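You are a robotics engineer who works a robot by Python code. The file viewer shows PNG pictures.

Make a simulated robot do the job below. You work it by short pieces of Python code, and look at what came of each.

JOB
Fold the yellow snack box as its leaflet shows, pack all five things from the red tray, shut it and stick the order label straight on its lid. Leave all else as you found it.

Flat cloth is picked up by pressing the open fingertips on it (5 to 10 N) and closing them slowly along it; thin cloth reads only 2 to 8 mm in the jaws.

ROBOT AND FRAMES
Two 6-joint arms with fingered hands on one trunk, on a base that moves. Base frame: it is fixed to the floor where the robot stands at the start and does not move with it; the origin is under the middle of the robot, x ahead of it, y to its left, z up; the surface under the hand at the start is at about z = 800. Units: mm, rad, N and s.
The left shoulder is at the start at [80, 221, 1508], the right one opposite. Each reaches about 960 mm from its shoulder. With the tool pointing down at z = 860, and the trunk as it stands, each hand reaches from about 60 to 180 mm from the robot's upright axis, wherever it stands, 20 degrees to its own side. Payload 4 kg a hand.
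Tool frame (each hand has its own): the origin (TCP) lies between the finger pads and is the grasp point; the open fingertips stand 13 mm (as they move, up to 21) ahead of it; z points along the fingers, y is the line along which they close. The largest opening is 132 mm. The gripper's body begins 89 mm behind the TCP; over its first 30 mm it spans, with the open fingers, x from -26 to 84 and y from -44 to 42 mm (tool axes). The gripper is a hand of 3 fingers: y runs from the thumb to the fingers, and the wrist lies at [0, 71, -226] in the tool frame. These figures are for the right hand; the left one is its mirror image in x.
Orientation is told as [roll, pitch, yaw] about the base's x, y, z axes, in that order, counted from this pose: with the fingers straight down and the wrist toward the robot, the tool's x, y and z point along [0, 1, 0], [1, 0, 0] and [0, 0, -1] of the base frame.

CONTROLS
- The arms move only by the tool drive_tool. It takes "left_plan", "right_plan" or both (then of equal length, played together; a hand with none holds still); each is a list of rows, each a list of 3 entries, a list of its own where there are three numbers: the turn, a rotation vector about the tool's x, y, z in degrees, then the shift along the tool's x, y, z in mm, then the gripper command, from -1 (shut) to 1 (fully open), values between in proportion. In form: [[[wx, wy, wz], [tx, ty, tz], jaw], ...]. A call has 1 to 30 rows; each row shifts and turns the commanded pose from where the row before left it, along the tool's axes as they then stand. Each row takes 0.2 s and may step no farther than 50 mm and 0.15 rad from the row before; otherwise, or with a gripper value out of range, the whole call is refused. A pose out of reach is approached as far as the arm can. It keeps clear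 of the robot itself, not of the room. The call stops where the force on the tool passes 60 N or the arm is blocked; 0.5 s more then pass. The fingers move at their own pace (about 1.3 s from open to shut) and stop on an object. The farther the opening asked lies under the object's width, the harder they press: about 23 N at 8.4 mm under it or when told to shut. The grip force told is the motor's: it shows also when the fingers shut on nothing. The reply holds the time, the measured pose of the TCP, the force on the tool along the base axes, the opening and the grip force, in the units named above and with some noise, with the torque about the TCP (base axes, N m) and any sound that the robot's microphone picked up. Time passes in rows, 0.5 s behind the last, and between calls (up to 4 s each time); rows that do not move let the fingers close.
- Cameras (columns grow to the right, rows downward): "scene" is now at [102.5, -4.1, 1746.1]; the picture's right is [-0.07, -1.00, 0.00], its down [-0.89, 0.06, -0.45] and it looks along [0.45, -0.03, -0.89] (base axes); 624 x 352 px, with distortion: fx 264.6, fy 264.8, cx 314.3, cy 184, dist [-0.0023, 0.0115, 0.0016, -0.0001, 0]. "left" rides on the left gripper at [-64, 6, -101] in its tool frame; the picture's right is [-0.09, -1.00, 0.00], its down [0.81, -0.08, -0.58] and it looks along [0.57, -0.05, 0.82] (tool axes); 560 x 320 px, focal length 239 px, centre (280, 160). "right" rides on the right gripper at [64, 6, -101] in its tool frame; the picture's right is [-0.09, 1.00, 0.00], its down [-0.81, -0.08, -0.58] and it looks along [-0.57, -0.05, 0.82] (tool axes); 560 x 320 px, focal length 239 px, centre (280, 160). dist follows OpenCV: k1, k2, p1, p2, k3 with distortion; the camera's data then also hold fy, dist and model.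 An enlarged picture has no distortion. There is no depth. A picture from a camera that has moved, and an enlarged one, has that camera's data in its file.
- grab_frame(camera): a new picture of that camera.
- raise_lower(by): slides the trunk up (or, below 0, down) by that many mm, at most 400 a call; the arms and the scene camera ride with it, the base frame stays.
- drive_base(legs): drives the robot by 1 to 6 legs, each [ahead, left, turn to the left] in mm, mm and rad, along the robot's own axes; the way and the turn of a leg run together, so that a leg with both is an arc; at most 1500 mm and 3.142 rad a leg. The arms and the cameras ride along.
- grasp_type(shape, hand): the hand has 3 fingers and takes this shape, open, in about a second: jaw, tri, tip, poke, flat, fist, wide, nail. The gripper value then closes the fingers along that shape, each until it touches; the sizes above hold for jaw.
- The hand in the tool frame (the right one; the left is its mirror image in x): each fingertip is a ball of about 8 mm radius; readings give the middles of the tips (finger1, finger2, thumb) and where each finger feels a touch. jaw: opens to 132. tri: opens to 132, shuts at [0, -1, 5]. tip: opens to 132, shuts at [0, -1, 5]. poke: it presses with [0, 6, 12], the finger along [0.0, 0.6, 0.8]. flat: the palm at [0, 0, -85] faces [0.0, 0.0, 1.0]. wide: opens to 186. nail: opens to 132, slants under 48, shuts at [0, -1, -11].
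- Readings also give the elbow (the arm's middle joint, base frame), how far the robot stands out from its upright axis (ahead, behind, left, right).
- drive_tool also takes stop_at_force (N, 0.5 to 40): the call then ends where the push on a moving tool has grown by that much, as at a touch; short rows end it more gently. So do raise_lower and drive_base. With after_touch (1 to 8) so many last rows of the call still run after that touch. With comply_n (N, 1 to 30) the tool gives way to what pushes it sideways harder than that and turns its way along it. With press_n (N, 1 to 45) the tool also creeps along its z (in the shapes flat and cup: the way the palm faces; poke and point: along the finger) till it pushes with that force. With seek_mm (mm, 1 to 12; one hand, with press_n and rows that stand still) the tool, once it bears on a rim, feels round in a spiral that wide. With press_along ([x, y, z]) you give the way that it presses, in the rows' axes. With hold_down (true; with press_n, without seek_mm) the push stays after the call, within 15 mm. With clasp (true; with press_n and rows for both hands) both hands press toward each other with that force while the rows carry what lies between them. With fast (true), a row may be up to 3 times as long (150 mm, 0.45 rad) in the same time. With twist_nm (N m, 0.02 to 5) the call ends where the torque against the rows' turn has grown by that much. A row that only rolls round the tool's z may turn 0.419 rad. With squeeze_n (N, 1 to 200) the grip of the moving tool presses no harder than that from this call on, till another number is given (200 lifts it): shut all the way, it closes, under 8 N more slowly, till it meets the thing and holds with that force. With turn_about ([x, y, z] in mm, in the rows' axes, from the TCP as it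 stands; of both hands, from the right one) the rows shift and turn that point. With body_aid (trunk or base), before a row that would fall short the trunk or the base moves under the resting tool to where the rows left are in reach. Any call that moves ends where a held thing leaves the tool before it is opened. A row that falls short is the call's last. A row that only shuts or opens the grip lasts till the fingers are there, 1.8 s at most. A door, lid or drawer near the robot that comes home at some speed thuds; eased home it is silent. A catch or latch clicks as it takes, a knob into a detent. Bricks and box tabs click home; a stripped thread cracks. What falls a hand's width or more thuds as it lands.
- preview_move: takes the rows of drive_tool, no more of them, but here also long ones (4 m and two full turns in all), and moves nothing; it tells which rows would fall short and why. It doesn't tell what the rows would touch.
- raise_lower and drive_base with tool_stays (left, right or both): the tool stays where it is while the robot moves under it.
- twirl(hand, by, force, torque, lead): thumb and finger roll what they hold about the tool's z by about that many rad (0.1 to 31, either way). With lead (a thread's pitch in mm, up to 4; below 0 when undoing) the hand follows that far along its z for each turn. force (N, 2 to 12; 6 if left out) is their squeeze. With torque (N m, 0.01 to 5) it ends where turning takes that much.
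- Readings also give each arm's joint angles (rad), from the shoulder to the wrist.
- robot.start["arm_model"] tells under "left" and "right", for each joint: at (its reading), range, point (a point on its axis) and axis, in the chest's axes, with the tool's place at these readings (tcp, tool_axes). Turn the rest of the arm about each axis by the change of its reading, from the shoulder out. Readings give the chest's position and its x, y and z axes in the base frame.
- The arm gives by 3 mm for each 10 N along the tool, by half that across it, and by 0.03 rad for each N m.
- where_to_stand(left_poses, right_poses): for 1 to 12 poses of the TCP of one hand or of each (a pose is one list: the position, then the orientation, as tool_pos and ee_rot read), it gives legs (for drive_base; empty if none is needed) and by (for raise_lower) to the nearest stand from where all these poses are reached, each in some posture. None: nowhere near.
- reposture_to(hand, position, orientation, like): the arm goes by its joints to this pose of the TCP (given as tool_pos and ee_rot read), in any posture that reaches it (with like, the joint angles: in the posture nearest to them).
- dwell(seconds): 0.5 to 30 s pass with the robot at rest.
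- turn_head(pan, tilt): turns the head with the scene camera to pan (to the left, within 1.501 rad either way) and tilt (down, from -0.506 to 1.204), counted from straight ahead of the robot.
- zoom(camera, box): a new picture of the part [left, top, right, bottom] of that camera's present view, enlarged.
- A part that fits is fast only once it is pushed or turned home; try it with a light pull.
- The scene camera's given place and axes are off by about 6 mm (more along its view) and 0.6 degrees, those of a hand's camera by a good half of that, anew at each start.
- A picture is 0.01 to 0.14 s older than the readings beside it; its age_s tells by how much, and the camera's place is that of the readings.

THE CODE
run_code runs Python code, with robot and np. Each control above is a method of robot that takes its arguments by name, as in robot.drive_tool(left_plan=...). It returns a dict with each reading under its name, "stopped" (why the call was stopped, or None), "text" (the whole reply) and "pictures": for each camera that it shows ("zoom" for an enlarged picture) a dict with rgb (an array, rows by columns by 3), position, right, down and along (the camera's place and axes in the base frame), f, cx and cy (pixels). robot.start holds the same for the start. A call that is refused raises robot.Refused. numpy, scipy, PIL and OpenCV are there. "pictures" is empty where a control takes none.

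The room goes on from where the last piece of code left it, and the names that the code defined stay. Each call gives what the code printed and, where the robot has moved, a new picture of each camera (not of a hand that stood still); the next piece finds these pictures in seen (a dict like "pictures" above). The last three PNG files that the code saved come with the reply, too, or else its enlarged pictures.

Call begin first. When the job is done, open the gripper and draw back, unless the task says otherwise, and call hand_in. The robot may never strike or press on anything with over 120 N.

Request:
begin()

```text
The code runs in /workdir/runs/start0.
time_s: 0.0
left_tool_pos: [728.3, 221.6, 977.1]
left_ee_rot: [0.0, -0.499, -0.002]
left_force: [-0.1, 0.0, 0.1]
left_wrist_torque: [0.0, 0.02, -0.04]
left_width: 131.8
left_finger_force: 0.1
left_shape: jaw
left_fingertips: [[-12.4, 73.6, 5.5], [11.7, 73.5, 4.9], [-0.3, -75.3, 4.2]]
left_joint angles: [0.0, 0.639, 0.0, 0.991, 0.0, -1.826, -0.002]
left_elbow: [333.6, 221.5, 1228.9]
right_tool_pos: [660.5, -171.4, 971.7]
right_ee_rot: [-0.002, 0.001, -0.001]
right_force: [0.7, 1.0, -0.1]
right_wrist_torque: [-0.04, -0.01, -0.03]
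right_width: 132.1
right_finger_force: 0.1
right_shape: jaw
right_fingertips: [[12.3, 73.4, 5.3], [-11.8, 74.0, 4.9], [0.4, -75.5, 3.4]]
right_joint angles: [-0.075, 0.942, 0.0, 0.386, 0.052, -2.021, 0.08]
right_elbow: [405.5, -199.2, 1320.1]
trunk travel left (down, up): [-761.0, 79.0]
robot x, y, heading: [-2.7, 0.4, -0.0]
stands out: [807.0, 290.0, 293.0, 297.0]
chest position: [4.4, -0.1, 1506.7]
chest axes: [[1.0, 0.0, -0.0039], [0.0, 1.0, -0.0001], [0.0039, 0.0001, 1.0]]
head pan, tilt: [-0.065, 1.098]
at 0 s; pictures: scene, right, left
```

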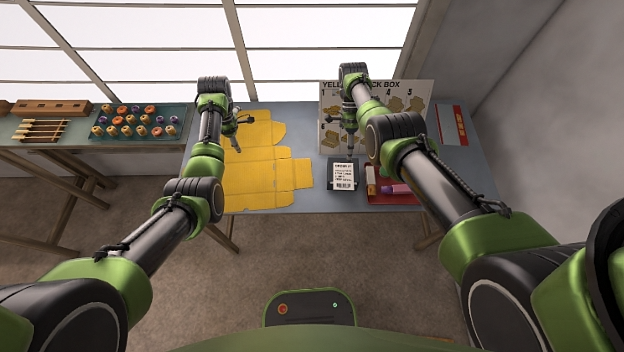

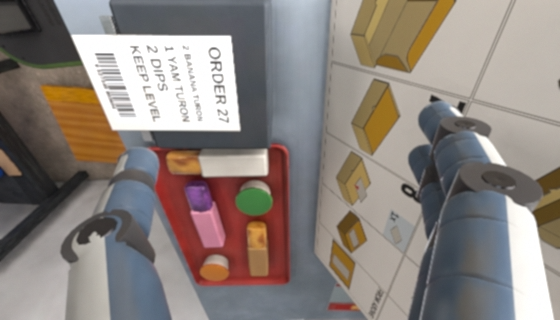

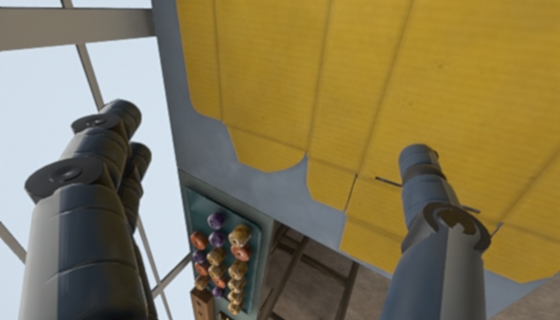

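```python
import numpy as np, json
from PIL import Image
print(robot.start.keys())
print(robot.start['arm_model'])
def save(p,name,scale=1):
    im=Image.fromarray(np.asarray(p['rgb']).astype(np.uint8))
    if scale!=1: im=im.resize((int(im.width*scale),int(im.height*scale)),Image.LANCZOS)
    im.save(name)
z=robot.zoom(camera='scene',box=[310,70,450,170]); p=z['pictures']['zoom']; print(p['rgb'].shape,{k:v for k,v in p.items() if k!='rgb'}); save(p,'a.png')
z=robot.zoom(camera='scene',box=[180,90,340,225]); p=z['pictures']['zoom']; save(p,'b.png')
z=robot.zoom(camera='scene',box=[310,130,450,225]); p=z['pictures']['zoom']; save(p,'c.png')
```

```text
dict_keys(['stopped', 'text', 'time_s', 'left_tool_pos', 'left_ee_rot', 'left_force', 'left_wrist_torque', 'left_width', 'left_finger_force', 'left_shape', 'left_fingertips', 'left_joint angles', 'left_elbow', 'right_tool_pos', 'right_ee_rot', 'right_force', 'right_wrist_torque', 'right_width', 'right_finger_force', 'right_shape', 'right_fingertips', 'right_joint angles', 'right_elbow', 'trunk travel left (down, up)', 'robot x, y, heading', 'stands out', 'chest position', 'chest axes', 'head pan, tilt', 'pictures', 'arm_model'])
{'left': {'at': [-0.00017, 0.63897, 0.0, 0.991, -0.00035, -1.82527, -0.00122], 'range': [[-1.8675, 1.8675], [-1.15192, 2.16421], [0.0, 0.0], [0.03491, 2.56563], [-2.86234, 2.86234], [-2.00713, 2.00713], [-3.00197, 3.00197]], 'point': [[73.8, 220.6, 104.1], [74.2, 220.6, 0.5], [141.6, 220.6, -89.6], [329.3, 220.6, -276.9], [440.9, 220.6, -307.9], [673.1, 220.6, -293.3], [659.7, 220.6, -362.0]], 'axis': [[-0.0039, -0.0001, 1.0], [-0.0001, -1.0, -0.0001], [0.0, 0.0, 0.0], [-0.0001, -1.0, -0.0001], [-0.998, 0.0001, -0.063], [-0.0001, -1.0, -0.0006], [0.1903, -0.0006, 0.9817]], 'slides': [False, False,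 False, False, False, False, False], 'tcp': [720.7, 220.6, -524.8], 'tool_axes': [[0.0013, 1.0, 0.0003], [0.8744, -0.0013, 0.4853], [0.4853, -0.0003, -0.8744]]}, 'right': {'at': [-0.07487, 0.94161, 0.0, 0.38589, 0.05323, -2.02161, 0.08046], 'range': [[-1.8675, 1.8675], [-1.15192, 2.16421], [0.0, 0.0], [0.03491, 2.56563], [-2.86234, 2.86234], [-2.00713, 2.00713], [-3.00197, 3.00197]], 'point': [[73.8, -221.1, 104.0], [74.2, -221.0, 0.4], [165.1, -214.2, -65.4], [399.5, -196.7, -188.3], [496.6, -189.4, -251.1], [721.9, -172.5, -306.3], [677.2, -172.5, -360.2]], 'axis': [[0.0039, 0.0001, -1.0], [0.0747, -0.9972, 0.0002], [0.0, 0.0, 0.0], [0.0747, -0.9972, 0.0002], [0.9688, 0.0726, -0.2371], [0.0621, -0.9967, -0.0515], [-0.6381, 0.0, -0.7699]], 'slides': [False, False, False, False, False, False, False], 'tcp': [652.5, -172.5, -532.3], 'tool_axes': [[-0.0001, 1.0, 0.0001], [1.0, 0.0001, 0.0061], [0.0061, 0.0001, -1.0]]}}
(350, 624, 3) {'position': array([ 102.5,   -4.1, 1746.1]), 'right': array([-6.500e-02, -9.979e-01,  4.000e-04]), 'down': array([-0.89  ,  0.0578, -0.4522]), 'along': array([ 0.4512, -0.0297, -0.8919]), 'f': 924.6, 'cx': 82.2, 'cy': 399.0, 'age_s': 0.023}
at 0 s; pictures: a.png, b.png, c.png
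```

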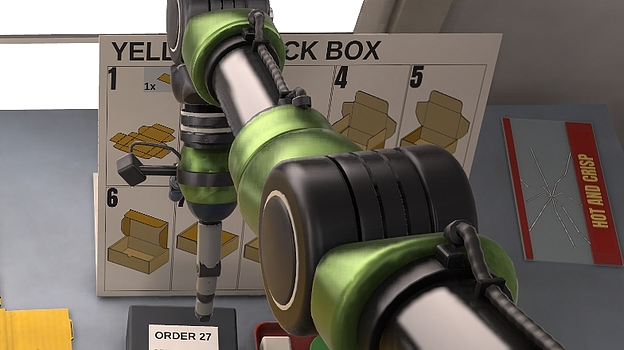

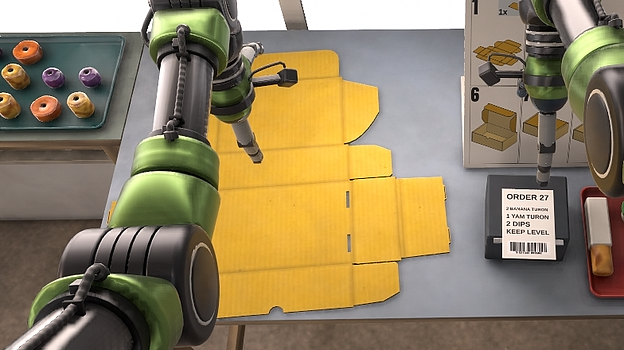

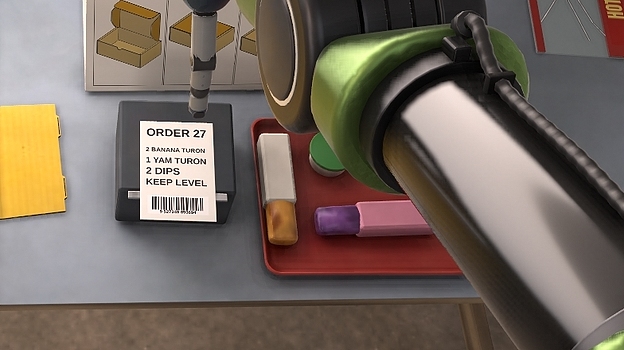

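```python
from scipy.spatial.transform import Rotation as Rot, Slerp
import cv2, time
R0=np.array([[0,1,0],[1,0,0],[0,0,-1.]]).T
def e2R(e): return Rot.from_euler('xyz',e).as_matrix()@R0
def R2e(R): return Rot.from_matrix(R@R0.T).as_euler('xyz')
S={'last':robot.start}
cmd={}   # commanded poses
jaw={'left':1.0,'right':1.0}
def upd(r):
    S['last']=r; return r
def pose(h):
    r=S['last']; return np.array(r[h+'_tool_pos'],float), e2R(r[h+'_ee_rot'])
def brief(r=None,hs=('left','right')):
    r=r or S['last']
    print('t',r['time_s'],'stopped',r['stopped'])
    for h in hs:
        print(' ',h,r[h+'_tool_pos'],r[h+'_ee_rot'],'F',r[h+'_force'],'w',r[h+'_width'],'gf',r[h+'_finger_force'])
    for l in r['text'].split('\n'):
        if any(k in l.lower() for k in ('sound','heard','click','thud','short','microph')): print('  >>',l)
def rows_between(p0,Ra,p1,Rb,n,j):
    sl=Slerp([0,1],Rot.from_matrix([Ra,Rb]))
    rows=[];pp,RR=p0,Ra
    for i in range(1,n+1):
        t=i/n; p=p0+(p1-p0)*t; R=sl(t).as_matrix()
        rows.append([np.degrees(Rot.from_matrix(RR.T@R).as_rotvec()).tolist(),(RR.T@(p-pp)).tolist(),float(j)])
        pp,RR=p,R
    return rows
def nrows(p0,Ra,p1,Rb,step=40,ang=0.12):
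    return max(1,int(np.ceil(np.linalg.norm(p1-p0)/step-1e-6)),int(np.ceil(Rot.from_matrix(Ra.T@Rb).magnitude()/ang-1e-6)))
def plan(h,wps,step=40,ang=0.12,start=None):
    p,R=start or pose(h); rows=[]
    for w in wps:
        p1=np.array(w[0],float) if w[0] is not None else p
        R1=R if (len(w)<2 or w[1] is None) else (np.array(w[1]) if np.ndim(w[1])==2 else e2R(w[1]))
        j=w[2] if len(w)>2 and w[2] is not None else jaw[h]
        jaw[h]=j
        rows+=rows_between(p,R,p1,R1,nrows(p,R,p1,R1,step,ang),j); p,R=p1,R1
    return rows
for h,t in (('right',[520,-420,1120]),('left',[520,480,1120])):
    r=robot.preview_move(**{h+'_plan':plan(h,[(t,[0,0,0])])}); print(r['text'])
```

```text
right hand would fall short: row 1, 2, 3, 4, 5, 6, 7, 8, 9 (row 1: joint 5 at its end (1 is at the shoulder); short by 34.0 mm and 0.0 rad; no clear posture reaches the last pose from here; it does with the base 424.0 mm ahead and 424.0 to the left; with body_aid the robot looks for a place from which the rows are in reach)
right fingertips at the last pose, as now bent (base frame): [[590.0, -409.0, 1116.0], [590.0, -433.0, 1116.0], [441.0, -422.0, 1116.0]]
left hand would fall short: row 2, 3, 4, 5, 6, 7, 8, 9, 10 (row 2: joint 5 at its end (1 is at the shoulder); short by 11.0 mm and 0.017 rad; no clear posture reaches the last pose from here; with body_aid the robot looks for a place from which the rows are in reach)
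left fingertips at the last pose, as now bent (base frame): [[592.0, 467.0, 1116.0], [592.0, 491.0, 1116.0], [443.0, 479.0, 1117.0]]
at 0 s; pictures: scene
```

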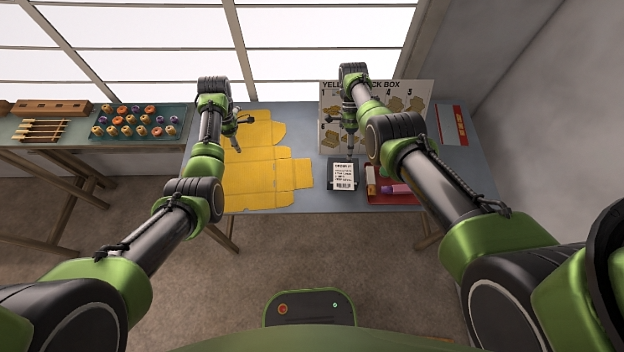

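```python
from scipy.optimize import least_squares
AM=robot.start['arm_model']
def rotax(a,t):
    a=np.array(a,float); n=np.linalg.norm(a)
    if n<1e-6: return np.eye(3)
    a=a/n; K=np.array([[0,-a[2],a[1]],[a[2],0,-a[0]],[-a[1],a[0],0]])
    return np.eye(3)+np.sin(t)*K+(1-np.cos(t))*K@K
def chest(r=None):
    r=r or S['last']; return np.array(r['chest position'],float), np.array(r['chest axes'],float).T
def fk(h,q,ch=None,pts=False):
    m=AM[h]; R=np.eye(3); t=np.zeros(3); P=[]
    for i in range(7):
        p=np.array(m['point'][i]); P.append(R@p+t)
        Ri=rotax(m['axis'][i],q[i]-m['at'][i]); t=R@(p-Ri@p)+t; R=R@Ri
    cp,cR=ch or chest()
    pos=cR@(R@np.array(m['tcp'])+t)+cp; RR=cR@R@np.array(m['tool_axes']).T
    if pts: return pos,RR,[cR@x+cp for x in P]
    return pos,RR
IDX=[0,1,3,4,5,6]
def ik(h,p,R,q0=None,ch=None):
    if np.ndim(R)==1: R=e2R(R)
    rg=np.array(AM[h]['range'])[IDX]
    q0=np.array(q0 if q0 is not None else S['last'][h+'_joint angles'],float)
    def f(x):
        q=np.zeros(7); q[IDX]=x; a,B=fk(h,q,ch)
        return np.r_[a-np.array(p),300*Rot.from_matrix(R.T@B).as_rotvec()]
    s=least_squares(f,np.clip(q0[IDX],rg[:,0]+1e-3,rg[:,1]-1e-3),bounds=(rg[:,0],rg[:,1]),max_nfev=60)
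    q=np.zeros(7); q[IDX]=s.x
    return q,np.linalg.norm(s.fun)
for h in ('left','right'):
    p,R=fk(h,robot.start[h+'_joint angles']); print(p,R2e(R))
t0=time.time()
for z in (820,900,1000):
    for x in (250,350,450,550,650,750,850):
        out=[]
        for pit in (-0.9,-0.6,-0.3,0,0.3):
            q,e=ik('right',[x,-150,z],[0,pit,0]); out.append('%4.0f(%.2f)'%(e,q[5]))
        print(z,x,out)
print(time.time()-t0)
```

```text
[722.89988651 220.40426344 979.05253329] [-3.11376314e-04 -5.02081316e-01 -1.75789250e-03]
[ 655.22104779 -172.79696621  972.07711026] [-0.00082101 -0.00339523  0.00085045]
820 250 ['   0(-1.04)', '   0(-1.36)', '   0(-1.75)', '  16(-2.01)', '  78(-2.01)']
820 350 ['   0(-1.06)', '   0(-1.47)', '   0(-1.84)', '  27(-2.01)', '  60(-2.01)']
820 450 ['   0(-1.13)', '   0(-1.53)', '   0(-1.85)', '  14(-2.01)', '   7(-2.01)']
820 550 ['   0(-1.14)', '   0(-1.51)', '   0(-1.77)', '   0(-1.80)', '  49(-1.89)']
820 650 ['   0(-1.07)', '   0(-1.37)', '   9(-1.39)', '  59(-1.63)', ' 112(-1.83)']
820 750 ['  11(-0.74)', '  37(-1.07)', '  78(-1.34)', ' 126(-1.56)', ' 178(-1.76)']
820 850 ['  86(-0.76)', ' 111(-1.03)', ' 150(-1.27)', ' 196(-1.48)', ' 247(-1.68)']
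900 250 ['   0(-1.23)', '   0(-1.56)', '   0(-1.97)', '  62(-2.01)', ' 158(-2.00)']
900 350 ['   0(-1.27)', '   0(-1.70)', '  13(-2.01)', '  81(-2.01)', ' 107(-2.01)']
900 450 ['   0(-1.35)', '   0(-1.76)', '  18(-2.01)', '  80(-2.01)', '  49(-2.00)']
900 550 ['   0(-1.38)', '   0(-1.75)', '   4(-2.01)', '  34(-2.01)', '  12(-2.01)']
900 650 ['   0(-1.34)', '   0(-1.66)', '   0(-1.84)', '  23(-1.79)', '  78(-1.99)']
900 750 ['   0(-1.18)', '   0(-1.34)', '  41(-1.49)', '  93(-1.71)', ' 147(-1.90)']
900 850 ['  40(-0.87)', '  72(-1.16)', ' 115(-1.40)', ' 165(-1.61)', ' 218(-1.81)']
1000 250 ['   0(-1.47)', '   0(-1.84)', '  43(-2.01)', ' 272(-2.01)', ' 229(-2.01)']
1000 350 ['   0(-1.55)', '   0(-2.00)', '  70(-2.01)', ' 214(-2.01)', ' 177(-2.01)']
1000 450 ['   0(-1.65)', '  10(-2.01)', '  81(-2.01)', ' 150(-2.01)', ' 118(-2.01)']
1000 550 ['   0(-1.68)', '   7(-2.01)', '  74(-2.01)', '  81(-1.98)', '  58(-2.01)']
1000 650 ['   0(-1.63)', '   0(-1.94)', '  36(-2.01)', '  13(-2.01)', '  51(-2.01)']
1000 750 ['   0(-1.51)', '   0(-1.75)', '   6(-1.68)', '  60(-1.89)', ' 116(-2.01)']
1000 850 ['   0(-1.18)', '  33(-1.33)', '  81(-1.57)', ' 134(-1.78)', ' 189(-1.97)']
6.069274663925171
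at 0 s; pictures: none, as the robot has not moved
```

```python
def pad(a,b,ja,jb):
    n=max(len(a),len(b))
    a=a+[[[0,0,0],[0,0,0],a[-1][2] if a else ja]]*(n-len(a)); b=b+[[[0,0,0],[0,0,0],b[-1][2] if b else jb]]*(n-len(b)); return a,b
def drive(left=None,right=None,quiet=False,**kw):
    if left and right: left,right=pad(left,right,0,0)
    n=len(left or right)
    for i in range(0,n,30):
        a={}
        if left: a['left_plan']=left[i:i+30]
        if right: a['right_plan']=right[i:i+30]
        r=upd(robot.drive_tool(**a,**kw))
        if r['stopped']: break
    if not quiet: brief(r,[h for h,x in (('left',left),('right',right)) if x])
    return r
def prev(left=None,right=None):
    a={}
    if left and right: left,right=pad(left,right,0,0)
    if left: a['left_plan']=left
    if right: a['right_plan']=right
    t=robot.preview_move(**a)['text']; print(t); return t
L=plan('left',[([560,350,1030],[0,-0.8,0.1]),([400,560,1050],[0,-0.9,0.6])])
Rr=plan('right',[([640,-200,980],[0,-0.3,0]),([560,-300,1030],[0,-0.8,-0.1]),([380,-560,1050],[0,-0.9,-0.6])])
t=prev(L,Rr)
```

```text
right hand would fall short: row 1, 2, 3, 4, 5, 6, 7, 8, 9, 10, 11, 12, 13, 14, 15, 16 (row 1: joint 5 at its end (1 is at the shoulder); short by 12.0 mm and 0.105 rad; another posture of the arm reaches the last pose; with body_aid the robot looks for a place from which the rows are in reach)
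left fingertips at the last pose, as now bent (base frame): [[446.0, 577.0, 1107.0], [433.0, 597.0, 1107.0], [362.0, 534.0, 990.0]]
right fingertips at the last pose, as now bent (base frame): [[424.0, -580.0, 1105.0], [411.0, -600.0, 1105.0], [340.0, -537.0, 989.0]]
at 0 s; pictures: scene
```

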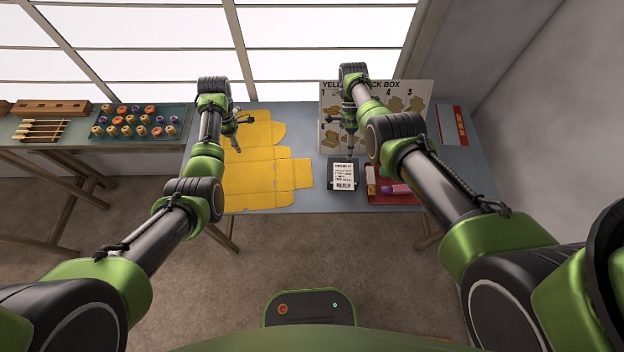

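```python
def plan_q(h,qs,step=40,ang=0.12,j=None,show=False):
    q=np.array(S['last'][h+'_joint angles'],float); p,R=pose(h)
    pf,Rf=fk(h,q); dp=p-pf
    rows=[]; path=[]
    if j is not None: jaw[h]=j
    for q1 in qs:
        n=1
        while True:
            P=[fk(h,q+(q1-q)*i/n) for i in range(n+1)]
            if all(np.linalg.norm(P[i+1][0]-P[i][0])<=step and Rot.from_matrix(P[i][1].T@P[i+1][1]).magnitude()<=ang for i in range(n)): break
            n+=1
        for a,B in P[1:]:
            rows+=rows_between(p,R,a+dp,B,1,jaw[h]); p,R=a+dp,B; path.append(p)
        q=q1
    if show: print(np.round(path))
    return rows
q1,e=ik('right',[600,-280,1010],[0,-0.7,-0.1]); print(q1,e)
q2,e=ik('right',[380,-560,1050],[0,-0.9,-0.6],q1); print(q2,e)
Rr=plan_q('right',[q1,q2],show=True)
L=plan('left',[([560,350,1030],[0,-0.8,0.1]),([400,560,1050],[0,-0.9,0.6])])
t=prev(L,Rr)
```

```text
[ 1.15073305e-01  1.67512098e-01  0.00000000e+00  1.76237269e+00
  9.01908700e-05 -1.92812481e+00 -1.52281398e-02] 1.1782548494670957e-13
[ 0.94239274 -0.09525157  0.          2.11938425  0.06981795 -1.83318553
 -0.3180037 ] 6.224220494695109e-12
[[ 670. -187.  959.]
 [ 674. -204.  953.]
 [ 672. -220.  952.]
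 [ 664. -236.  957.]
 [ 650. -252.  968.]
 [ 630. -266.  986.]
 [ 605. -279. 1010.]
 [ 593. -316. 1012.]
 [ 578. -352. 1015.]
 [ 561. -386. 1018.]
 [ 541. -417. 1022.]
 [ 519. -447. 1025.]
 [ 495. -474. 1030.]
 [ 470. -499. 1034.]
 [ 443. -522. 1039.]
 [ 414. -542. 1044.]
 [ 385. -559. 1050.]]
every row is in reach
left fingertips at the last pose, as now bent (base frame): [[446.0, 577.0, 1107.0], [433.0, 597.0, 1107.0], [362.0, 534.0, 990.0]]
right fingertips at the last pose, as now bent (base frame): [[429.0, -578.0, 1105.0], [416.0, -598.0, 1105.0], [346.0, -535.0, 989.0]]
at 0 s; pictures: scene
```

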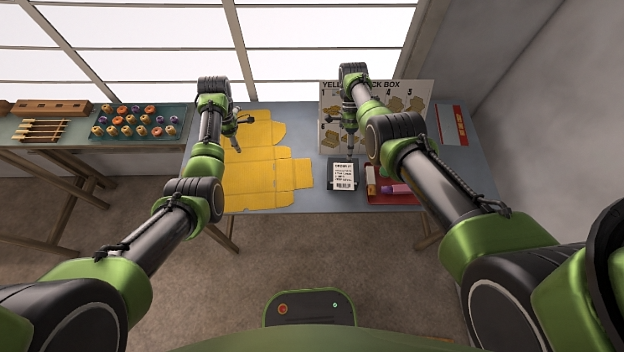

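```python
r=upd(robot.raise_lower(by=60)); brief(r)
r=drive(L,Rr)
print(r['chest position'], r['trunk travel left (down, up)'])
z=robot.zoom(camera='scene',box=[310,75,450,170]); p=z['pictures']['zoom']; save(p,'a.png',2)
z=robot.zoom(camera='scene',box=[170,90,340,225]); p=z['pictures']['zoom']; save(p,'b.png',2)
```

```text
t 1.4 stopped None
  left [728.8, 221.6, 1037.8] [0.001, -0.497, -0.001] F [1.0, 0.0, 0.1] w 131.8 gf 0.0
  right [659.3, -172.3, 1030.8] [-0.002, 0.003, -0.001] F [-0.1, 0.5, -0.1] w 132.1 gf 0.1
t 6.1 stopped None
  left [396.3, 560.7, 1111.0] [0.002, -0.899, 0.6] F [0.3, -0.1, -0.1] w 131.8 gf 0.1
  right [381.0, -560.5, 1110.9] [0.003, -0.899, -0.6] F [-0.3, 0.3, -0.4] w 132.1 gf 0.0
[2.3, -0.0, 1566.8] [-821.0, 19.0]
at 6 s; pictures: scene, right, left, a.png, b.png
```

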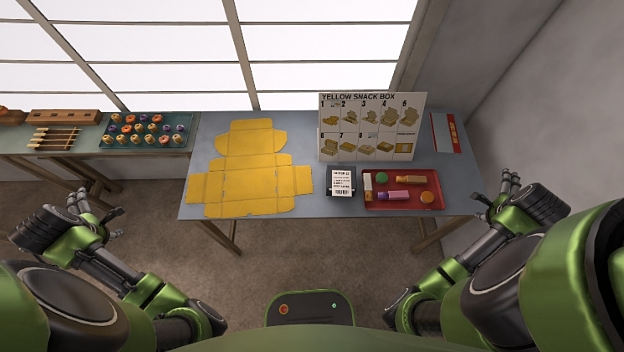

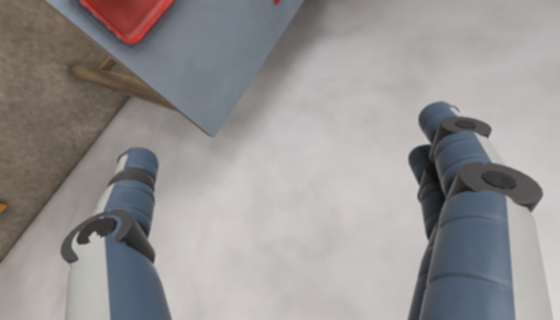

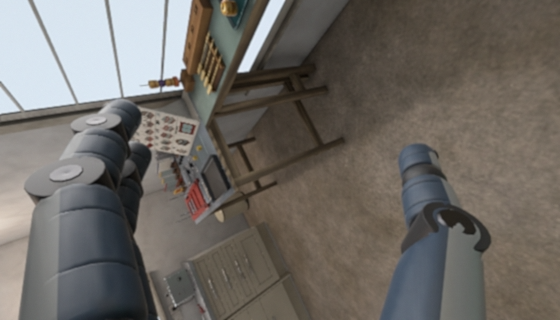

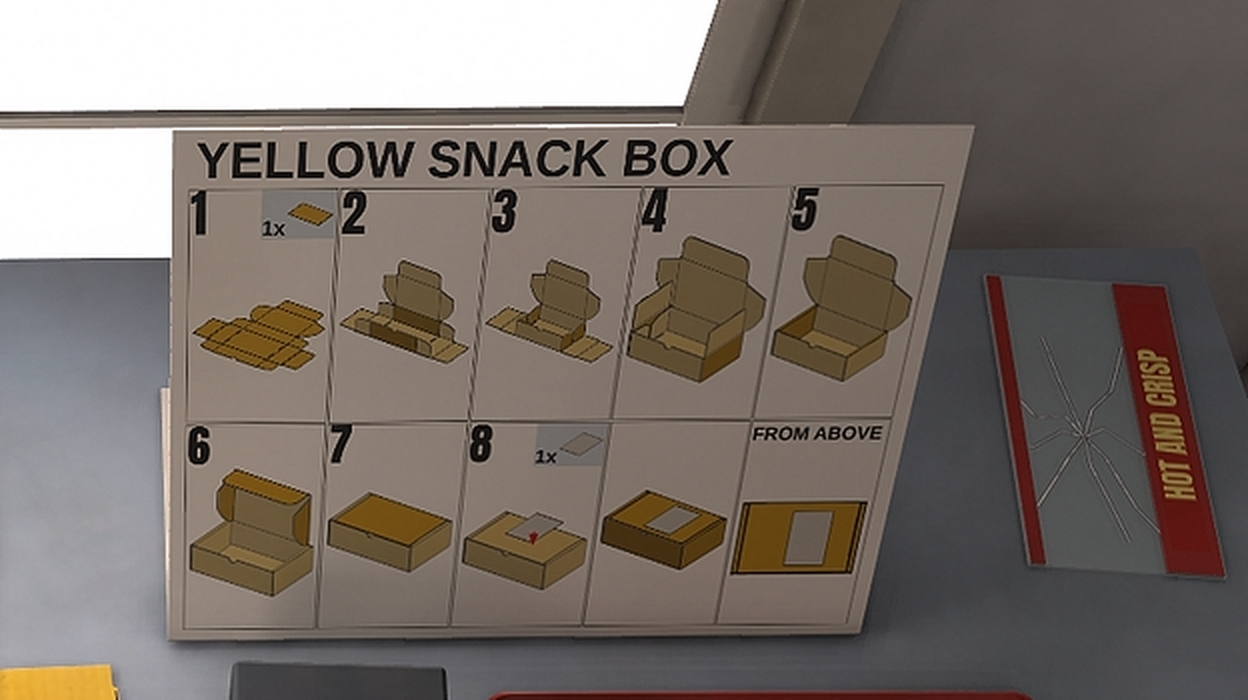

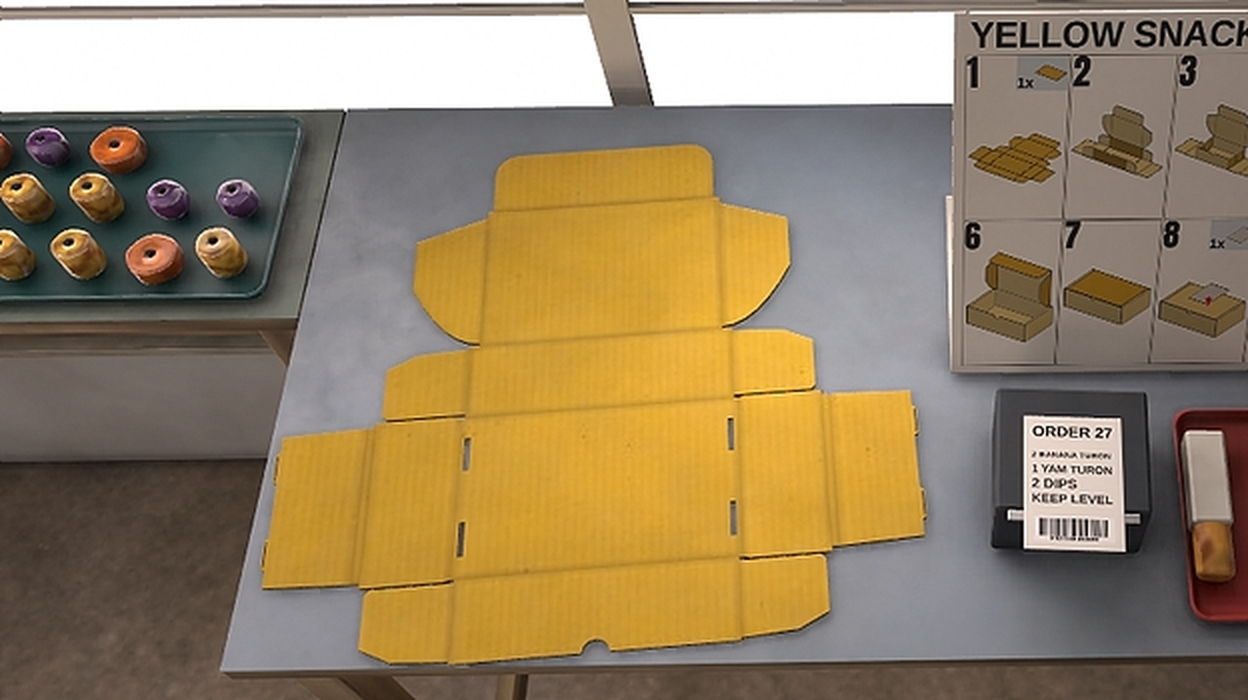

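```python
def zoom(cam,box):
    return robot.zoom(camera=cam,box=[float(x) for x in box])['pictures']['zoom']
ps=[zoom('scene',b) for b in ([318,98,378,132],[368,98,428,132],[316,129,376,163],[364,129,424,163])]
save(ps[0],'a.png',2); save(ps[1],'b.png',2)
Image.fromarray(np.vstack([ps[2]['rgb'],ps[3]['rgb']])).resize((1248,1400),Image.LANCZOS).save('c.png')
```

```text
at 6 s; pictures: a.png, b.png, c.png
```

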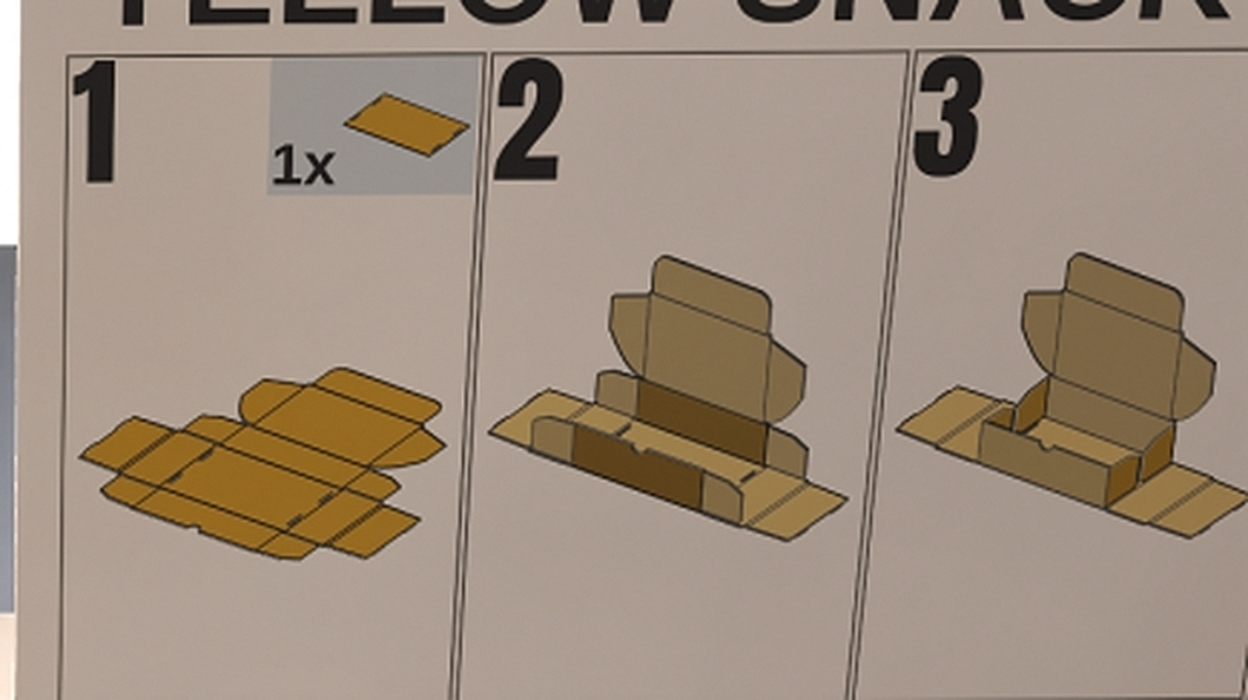

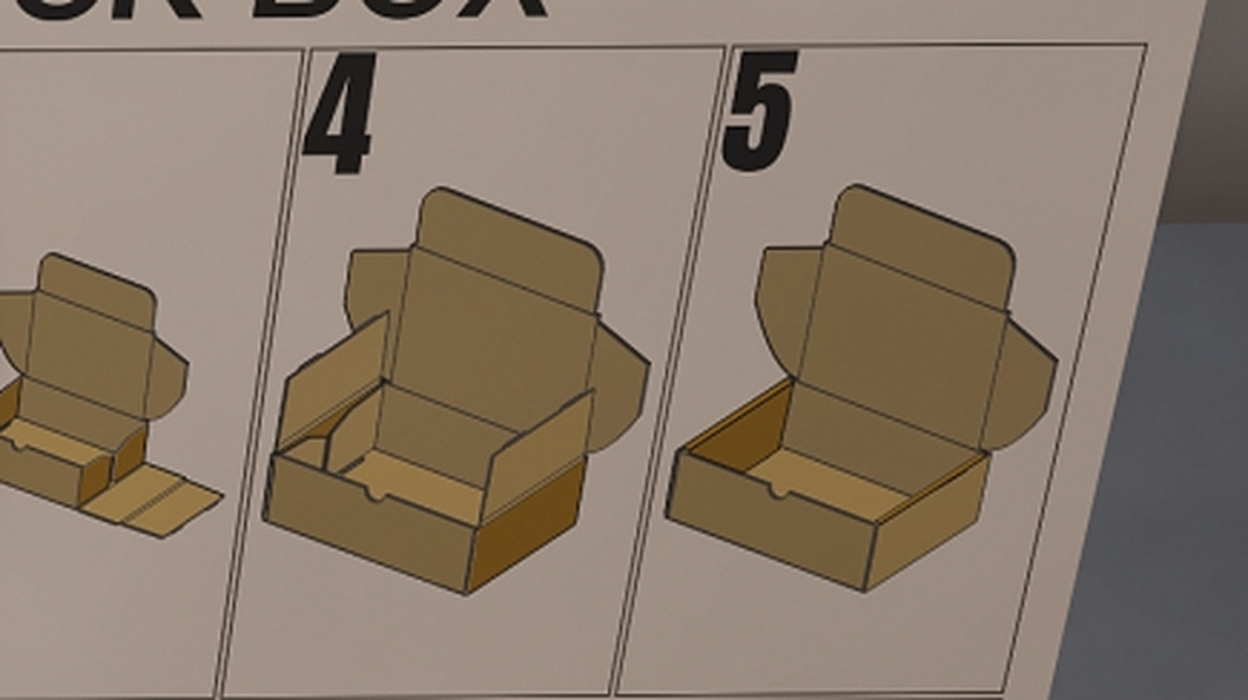

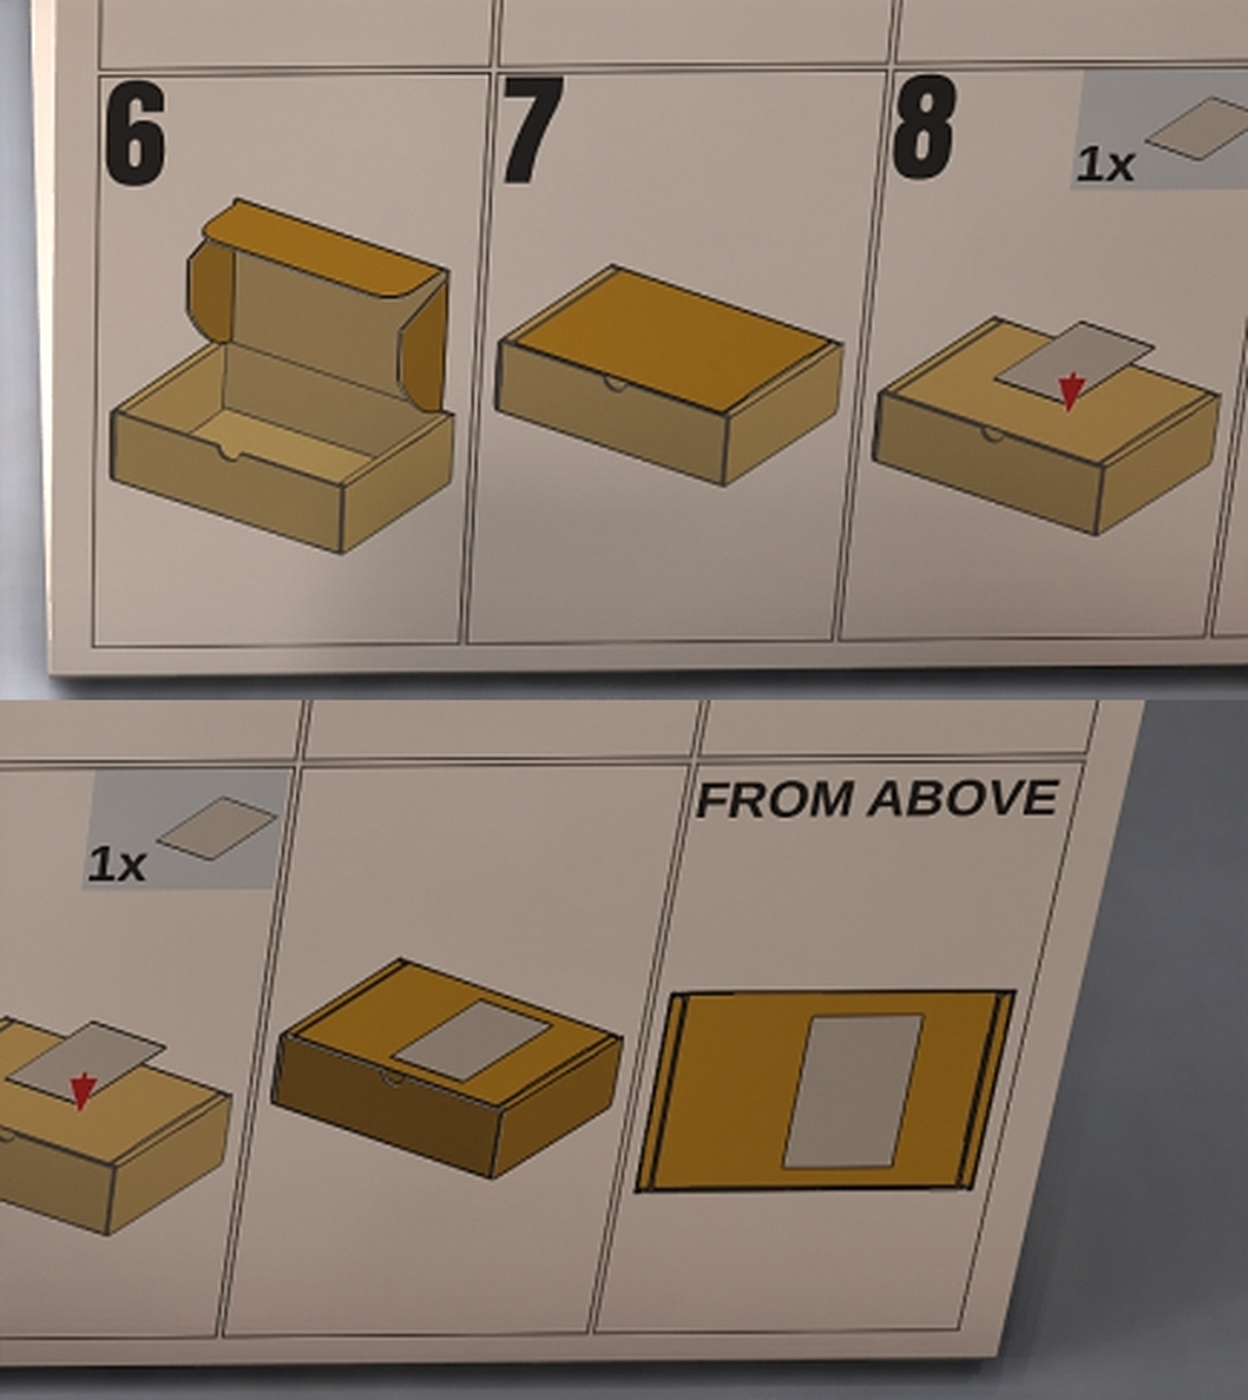

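```python
from PIL import ImageDraw
def proj(p,X):
    X=np.atleast_2d(X)-np.array(p['position']); a=X@np.array(p['along'])
    x=X@np.array(p['right'])/a; y=X@np.array(p['down'])/a
    d=p.get('dist')
    if d is not None:
        r2=x*x+y*y; k=1+d[0]*r2+d[1]*r2*r2
        x,y=x*k+2*d[2]*x*y+d[3]*(r2+2*x*x), y*k+d[2]*(r2+2*y*y)+2*d[3]*x*y
    return np.c_[p['cx']+p['f']*x, p['cy']+p.get('fy',p['f'])*y]
def ray(p,u,v):
    d=np.array(p['along'])+np.array(p['right'])*(u-p['cx'])/p['f']+np.array(p['down'])*(v-p['cy'])/p.get('fy',p['f'])
    return np.array(p['position'],float),d/np.linalg.norm(d)
def onz(p,u,v,z):
    o,d=ray(p,u,v); return o+d*(z-o[2])/d[2]
def tri(*obs):
    A=np.zeros((3,3));b=np.zeros(3)
    for p,u,v in obs:
        o,d=ray(p,u,v); M=np.eye(3)-np.outer(d,d); A+=M; b+=M@o
    X=np.linalg.solve(A,b); return X,[np.linalg.norm(np.cross(X-ray(p,u,v)[0],ray(p,u,v)[1])) for p,u,v in obs]
def rect(ps,xr,yr,z,s=2,name=None,grid=50):
    if isinstance(ps,dict): ps=[ps]
    H=int((xr[1]-xr[0])*s);W=int((yr[1]-yr[0])*s)
    vv,uu=np.mgrid[0:H,0:W]; X=np.c_[(xr[1]-vv/s).ravel(),(yr[1]-uu/s).ravel(),np.full(H*W,z)]
    out=np.zeros((H,W,3),np.uint8)
    for p in ps:
        m=proj(p,X).reshape(H,W,2).astype(np.float32); h,w=p['rgb'].shape[:2]
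        im=cv2.remap(np.asarray(p['rgb']).astype(np.uint8),m[...,0]-0.5,m[...,1]-0.5,cv2.INTER_CUBIC)
        ok=(m[...,0]>2)&(m[...,0]<w-2)&(m[...,1]>2)&(m[...,1]<h-2); out[ok]=im[ok]
    I=Image.fromarray(out); D=ImageDraw.Draw(I,'RGBA')
    if grid:
        for x in range(int(np.ceil(xr[0]/grid)*grid),int(xr[1])+1,grid):
            D.line([(0,(xr[1]-x)*s),(W,(xr[1]-x)*s)],fill=(0,0,255,60)); D.text((2,(xr[1]-x)*s),str(x),fill=(255,255,255))
        for y in range(int(np.ceil(yr[0]/grid)*grid),int(yr[1])+1,grid):
            D.line([((yr[1]-y)*s,0),((yr[1]-y)*s,H)],fill=(0,0,255,60)); D.text(((yr[1]-y)*s+2,2),str(y),fill=(255,255,255))
    if name: I.save(name)
    return I
def tiles(box,nx,ny,ov=4):
    l,t,r_,b=box; w=(r_-l)/nx; h=(b-t)/ny
    return [zoom('scene',[l+i*w-ov,t+j*h-ov,l+(i+1)*w+ov,t+(j+1)*h+ov]) for i in range(nx) for j in range(ny)]
T1=tiles([172,108,322,224],2,3)
I=rect(T1,[430,980],[-70,530],800,2,'a.png')
T2=tiles([320,155,480,222],2,2)
I=rect(T2,[430,730],[-640,-60],800,2,'b.png')
```

```text
at 6 s; pictures: a.png, b.png
```

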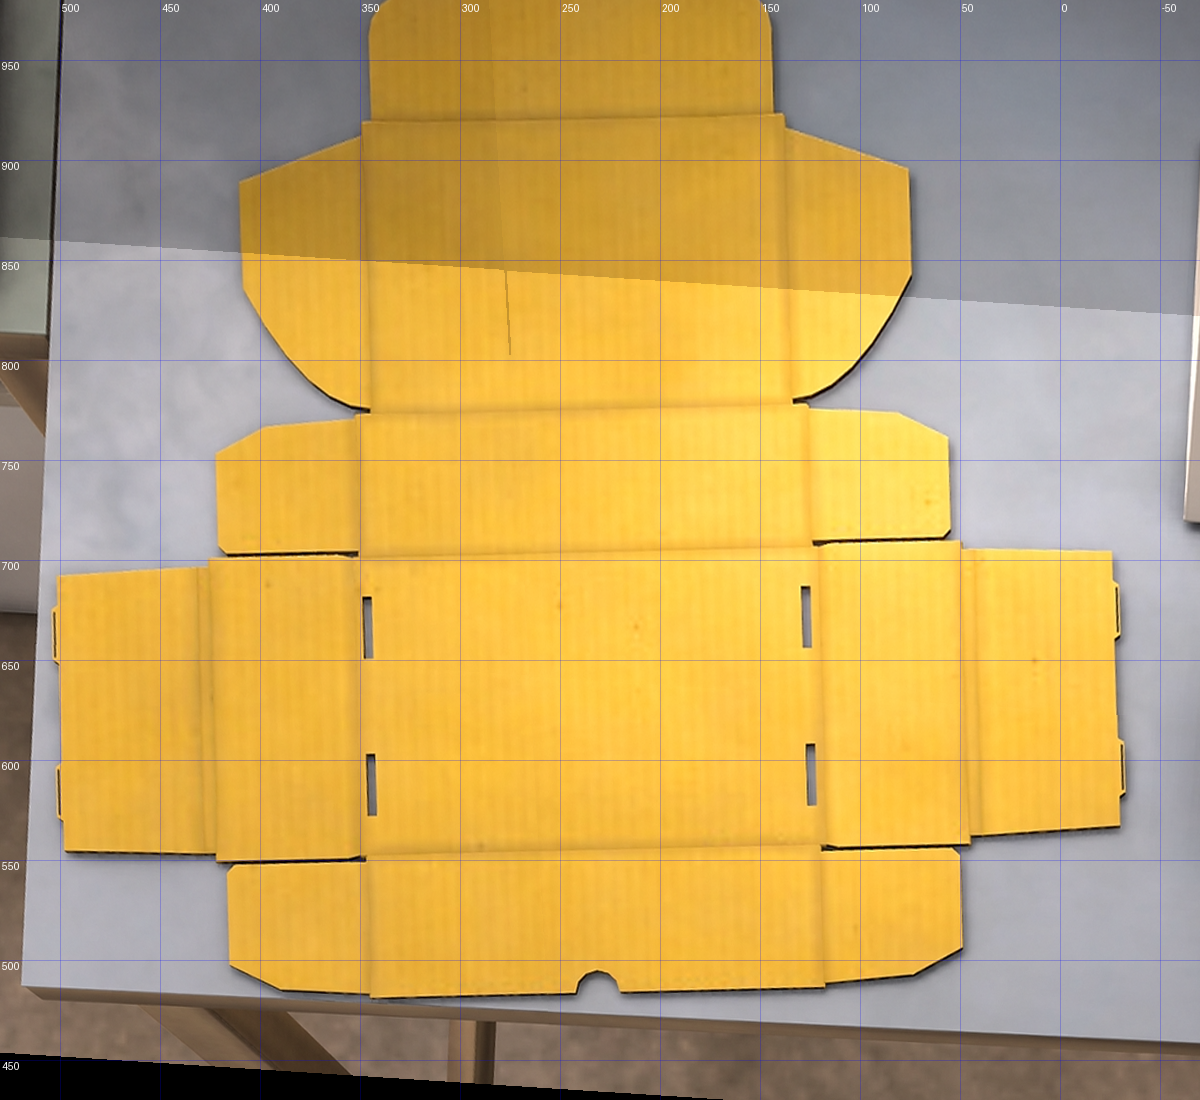

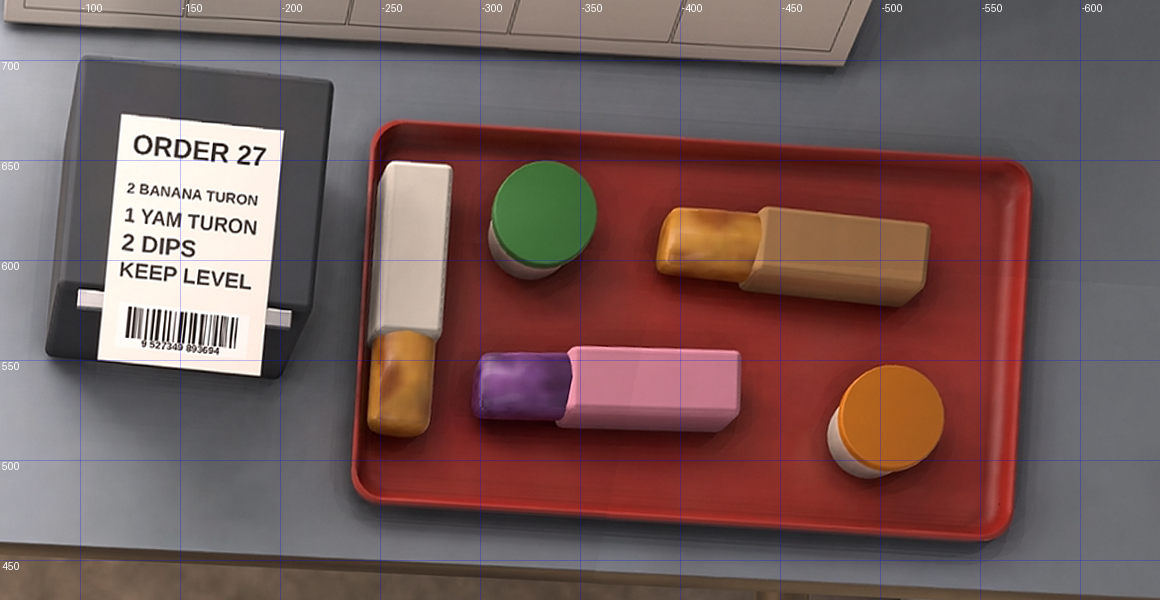

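```python
def fkJ(h,q,ch):
    m=AM[h]; R=np.eye(3); t=np.zeros(3); P=[];A=[]
    for i in IDX:
        p=m['_p'][i]; a=m['_a'][i]; P.append(R@p+t); A.append(R@a)
        th=q[i]-m['at'][i]; K=m['_K'][i]; Ri=np.eye(3)+np.sin(th)*K+(1-np.cos(th))*m['_K2'][i]
        t=R@(p-Ri@p)+t; R=R@Ri
    pos=R@m['_t']+t; P=np.array(P);A=np.array(A)
    return pos,R@m['_R'],np.vstack([np.cross(A,pos-P).T,300*A.T])
for h in AM:
    m=AM[h]; m['_p']=np.array(m['point']); a=np.array(m['axis']); m['_a']=a/np.maximum(np.linalg.norm(a,axis=1,keepdims=True),1e-9)
    m['_K']=[np.array([[0,-x[2],x[1]],[x[2],0,-x[0]],[-x[1],x[0],0]]) for x in m['_a']]; m['_K2']=[K@K for K in m['_K']]
    m['_t']=np.array(m['tcp']); m['_R']=Rot.from_matrix(np.array(m['tool_axes']).T).as_matrix(); m['_rg']=np.array(m['range'])
def ik(h,p,R,q0=None,ch=None,it=40):
    if np.ndim(R)==1: R=e2R(R)
    ch=ch or chest(); pc=ch[1].T@(np.array(p,float)-ch[0]); Rc=ch[1].T@R; rg=AM[h]['_rg']
    q=np.array(q0 if q0 is not None else S['last'][h+'_joint angles'],float)
    for k in range(it):
        a,B,J=fkJ(h,q,ch); e=np.r_[pc-a,300*cv2.Rodrigues(Rc@B.T)[0].ravel()]
        if np.linalg.norm(e)<0.05: break
        d=np.linalg.solve(J.T@J+25*np.eye(6),J.T@e); mx=np.abs(d).max()
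        if mx>0.5: d*=0.5/mx
        q[IDX]+=d; q=np.clip(q,rg[:,0],rg[:,1])
    return q,np.linalg.norm(e)
def margin(h,q):
    rg=AM[h]['_rg']; return np.minimum(q-rg[:,0],rg[:,1]-q)[IDX].min()
def ikall(h,p,R,ch=None):
    out=[]
    for q6 in (-2.2,0,2.2):
        q,e=ik(h,p,R,[0,0.3,0,1.3,0,-1.3,q6],ch,25)
        if e<0.5 and not any(np.abs(q-o).max()<0.05 for o in out): out.append(q)
    return sorted(out,key=lambda q:-margin(h,q))
t0=time.time()
for dy in (0,200):
  print('lateral toward centre',dy)
  for z in (820,920):
    for x in (350,450,550,650,750):
        out=[]
        for yaw in np.radians([-180,-150,-120,-90,-60,-30,0,30,60,90,120,150]):
            s=ikall('right',[x,-221+dy,z],[0,0,yaw]); out.append('%4.2f'%margin('right',s[0]) if s else '  - ')
        print(z,x,' '.join(out))
print(time.time()-t0)
```

```text
lateral toward centre 0
820 350   -  0.80 0.87 0.53 0.28 0.12 0.07 0.12 0.28 0.53 0.87 0.80
820 450   -  0.84 0.90 0.58 0.34 0.20 0.16 0.20 0.34 0.58 0.90 0.84
820 550   -  0.85 0.82 0.56   -    -    -    -    -  0.56 0.82 0.85
820 650   -    -    -    -    -    -    -    -    -    -    -    - 
820 750   -    -    -    -    -    -    -    -    -    -    -    - 
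920 350   -  0.64 0.65 0.30 0.02   -    -    -  0.02 0.30 0.65 0.64
920 450   -  0.64 0.67 0.34 0.06   -    -    -  0.06 0.34 0.67 0.64
920 550   -  0.62 0.73 0.42 0.17 0.02   -  0.02 0.17 0.42 0.73 0.62
920 650   -  0.67 0.80 0.43   -    -    -    -    -  0.43 0.80 0.67
920 750   -    -    -    -    -    -    -    -    -    -    -    - 
lateral toward centre 200
820 350 0.98 0.11 0.70 0.97 0.62 0.36 0.18 0.11 0.14 0.27 0.50 0.81
820 450 0.79   -  0.87 0.92 0.62 0.42 0.35 0.34 0.35 0.44 0.65 0.96
820 550 0.71 0.16 0.71 0.41   -    -    -    -    -    -    -  0.60
820 650   -    -    -    -    -    -    -    -    -    -    -    - 
820 750   -    -    -    -    -    -    -    -    -    -    -    - 
920 350 0.78 0.05 0.52 0.74 0.39 0.09   -    -    -    -  0.25 0.59
920 450 0.58   -  0.66 0.67 0.35 0.09   -    -    -  0.12 0.39 0.71
920 550 0.47 0.06 0.78 0.70 0.42 0.23 0.18 0.22 0.19 0.30 0.54 0.84
920 650 0.44 0.19 0.69   -    -    -    -    -    -    -    -  0.61
920 750   -    -    -    -    -    -    -    -    -    -    -    - 
7.426614284515381
at 6 s; pictures: none, as the robot has not moved
```

```python
def Rzy(z,y):
    z=np.array(z,float); z/=np.linalg.norm(z); y=np.array(y,float); y-=z*(y@z); y/=np.linalg.norm(y); return np.c_[np.cross(y,z),y,z]
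cam=np.array(seen['scene']['position']); P=np.array([520,-30,1250.]); v=P-cam; v/=np.linalg.norm(v)
for sgn in (1,-1):
  for zd in ([0,1,0],[0.5,1,0.3],[1,0.5,0.5]):
    x=sgn*v; z=np.array(zd,float); z-=x*(z@x); z/=np.linalg.norm(z); R=np.c_[x,np.cross(z,x),z]
    print(sgn,zd,[(np.round(q,2),round(margin('right',q),2)) for q in ikall('right',P,R)])
print(S['last']['right_joint angles'], S['last']['stands out'])
```

```text
1 [0, 1, 0] [(array([ 0.09,  0.  ,  0.  ,  1.74, -1.24,  1.03, -0.57]), np.float64(0.83)), (array([ 0.09,  0.  ,  0.  ,  1.74,  1.91, -1.03,  2.58]), np.float64(0.43))]
1 [0.5, 1, 0.3] [(array([-0.1 , -0.21,  0.  ,  1.76,  2.71, -0.68,  1.81]), np.float64(0.15))]
1 [1, 0.5, 0.5] [(array([-0.56, -0.19,  0.  ,  1.62, -2.37, -1.13,  0.71]), np.float64(0.49))]
-1 [0, 1, 0] []
-1 [0.5, 1, 0.3] [(array([ 0.1 ,  0.05,  0.  ,  1.72,  1.48, -1.81, -0.46]), np.float64(0.2))]
-1 [1, 0.5, 0.5] [(array([-0.11, -0.21,  0.  ,  1.76,  1.84, -1.1 , -0.75]), np.float64(0.81))]
[0.948, -0.093, 0.0, 2.117, 0.073, -1.836, -0.325] [457.0, 290.0, 610.0, 611.0]
at 6 s; pictures: none, as the robot has not moved
```

```python
x=v; z=np.array([0,1,0.]); z-=x*(z@x); z/=np.linalg.norm(z); R=np.c_[x,np.cross(z,x),z]
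q=ikall('right',P,R)[0]
rows=plan_q('right',[q],show=False); 
r=drive(right=rows)
def handview(h,xoff=0):
    p,R=pose(h); c=robot.grab_frame(camera='scene')['pictures']['scene']
    uv=proj(c,[p+R@np.array([0,a,b]) for a in (-120,120) for b in (-260,40)])
    zz=zoom('scene',[*uv.min(0),*uv.max(0)])
    s=2; vv,uu=np.mgrid[0:300*s,0:240*s]; X=p+np.c_[np.full(vv.size,xoff),(uu/s-120).ravel(),(vv/s-260).ravel()]@R.T
    m=proj(zz,X).reshape(300*s,240*s,2).astype(np.float32)
    I=Image.fromarray(cv2.remap(zz['rgb'],m[...,0],m[...,1],cv2.INTER_CUBIC)); D=ImageDraw.Draw(I,'RGBA')
    for a in range(-120,121,20): D.line([((a+120)*s,0),((a+120)*s,600)],fill=(255,255,0,70)); D.text(((a+120)*s,0),str(a))
    for b in range(-260,41,20): D.line([(0,(b+260)*s),(480,(b+260)*s)],fill=(255,255,0,70)); D.text((0,(b+260)*s),str(b))
    return np.array(I)
def grip(h,j,n=1,**kw):
    jaw[h]=j; return drive(**{h:[[[0,0,0],[0,0,0],float(j)]]*n},quiet=True,**kw)
def shape(h,s):
    jaw[h]=1.0; return upd(robot.grasp_type(shape=s,hand=h))
ims=[handview('right')]
for j in (0,-1):
    r=grip('right',j); ims.append(handview('right')); print(j,r['right_width'],r['right_fingertips'])
Image.fromarray(np.hstack(ims)).save('a.png')
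ims=[]
for s in ('poke','flat','fist'):
    r=shape('right',s); ims.append(handview('right')); print(s,r['right_width'],r['right_fingertips'])
Image.fromarray(np.hstack(ims)).save('b.png')
ims=[]; r=shape('right','nail')
for j in (0,-0.6,-1):
    r=grip('right',j); ims.append(handview('right')); print('nail',j,r['right_width'],r['right_fingertips'])
Image.fromarray(np.hstack(ims)).save('c.png')
```

```text
t 11.8 stopped None
  right [642.3, -303.5, 1347.5] [-2.006, 0.062, 2.107] F [-0.1, 0.3, 0.8] w 132.1 gf 0.1
0 58.9 [[11.9, 38.0, 5.4], [-11.8, 37.7, 5.2], [0.2, -37.9, 4.0]]
-1 0.1 [[12.1, 3.5, 2.7], [-12.0, 2.8, 2.7], [0.7, 0.1, 0.9]]
poke 0.1 [[12.1, 11.6, -19.8], [-11.6, 12.4, -19.4], [0.5, 25.1, -12.4]]
flat 126.1 [[12.6, 12.1, 13.6], [-11.8, 11.7, 13.5], [0.2, 20.6, 1.6]]
fist 0.0 [[11.7, -34.8, -76.0], [-11.6, -37.2, -75.3], [0.2, 8.4, 4.1]]
nail 0 0.0 [[11.9, -47.1, -51.6], [-12.2, -47.0, -51.5], [0.0, -1.5, -3.3]]
nail -0.6 0.0 [[11.9, -40.2, -50.5], [-11.8, -39.5, -50.8], [0.6, 16.5, -23.7]]
nail -1 0.0 [[11.7, -38.0, -51.5], [-12.5, -38.1, -50.2], [0.3, 17.8, -21.2]]
at 37 s; pictures: scene, right, a.png, b.png, c.png
```

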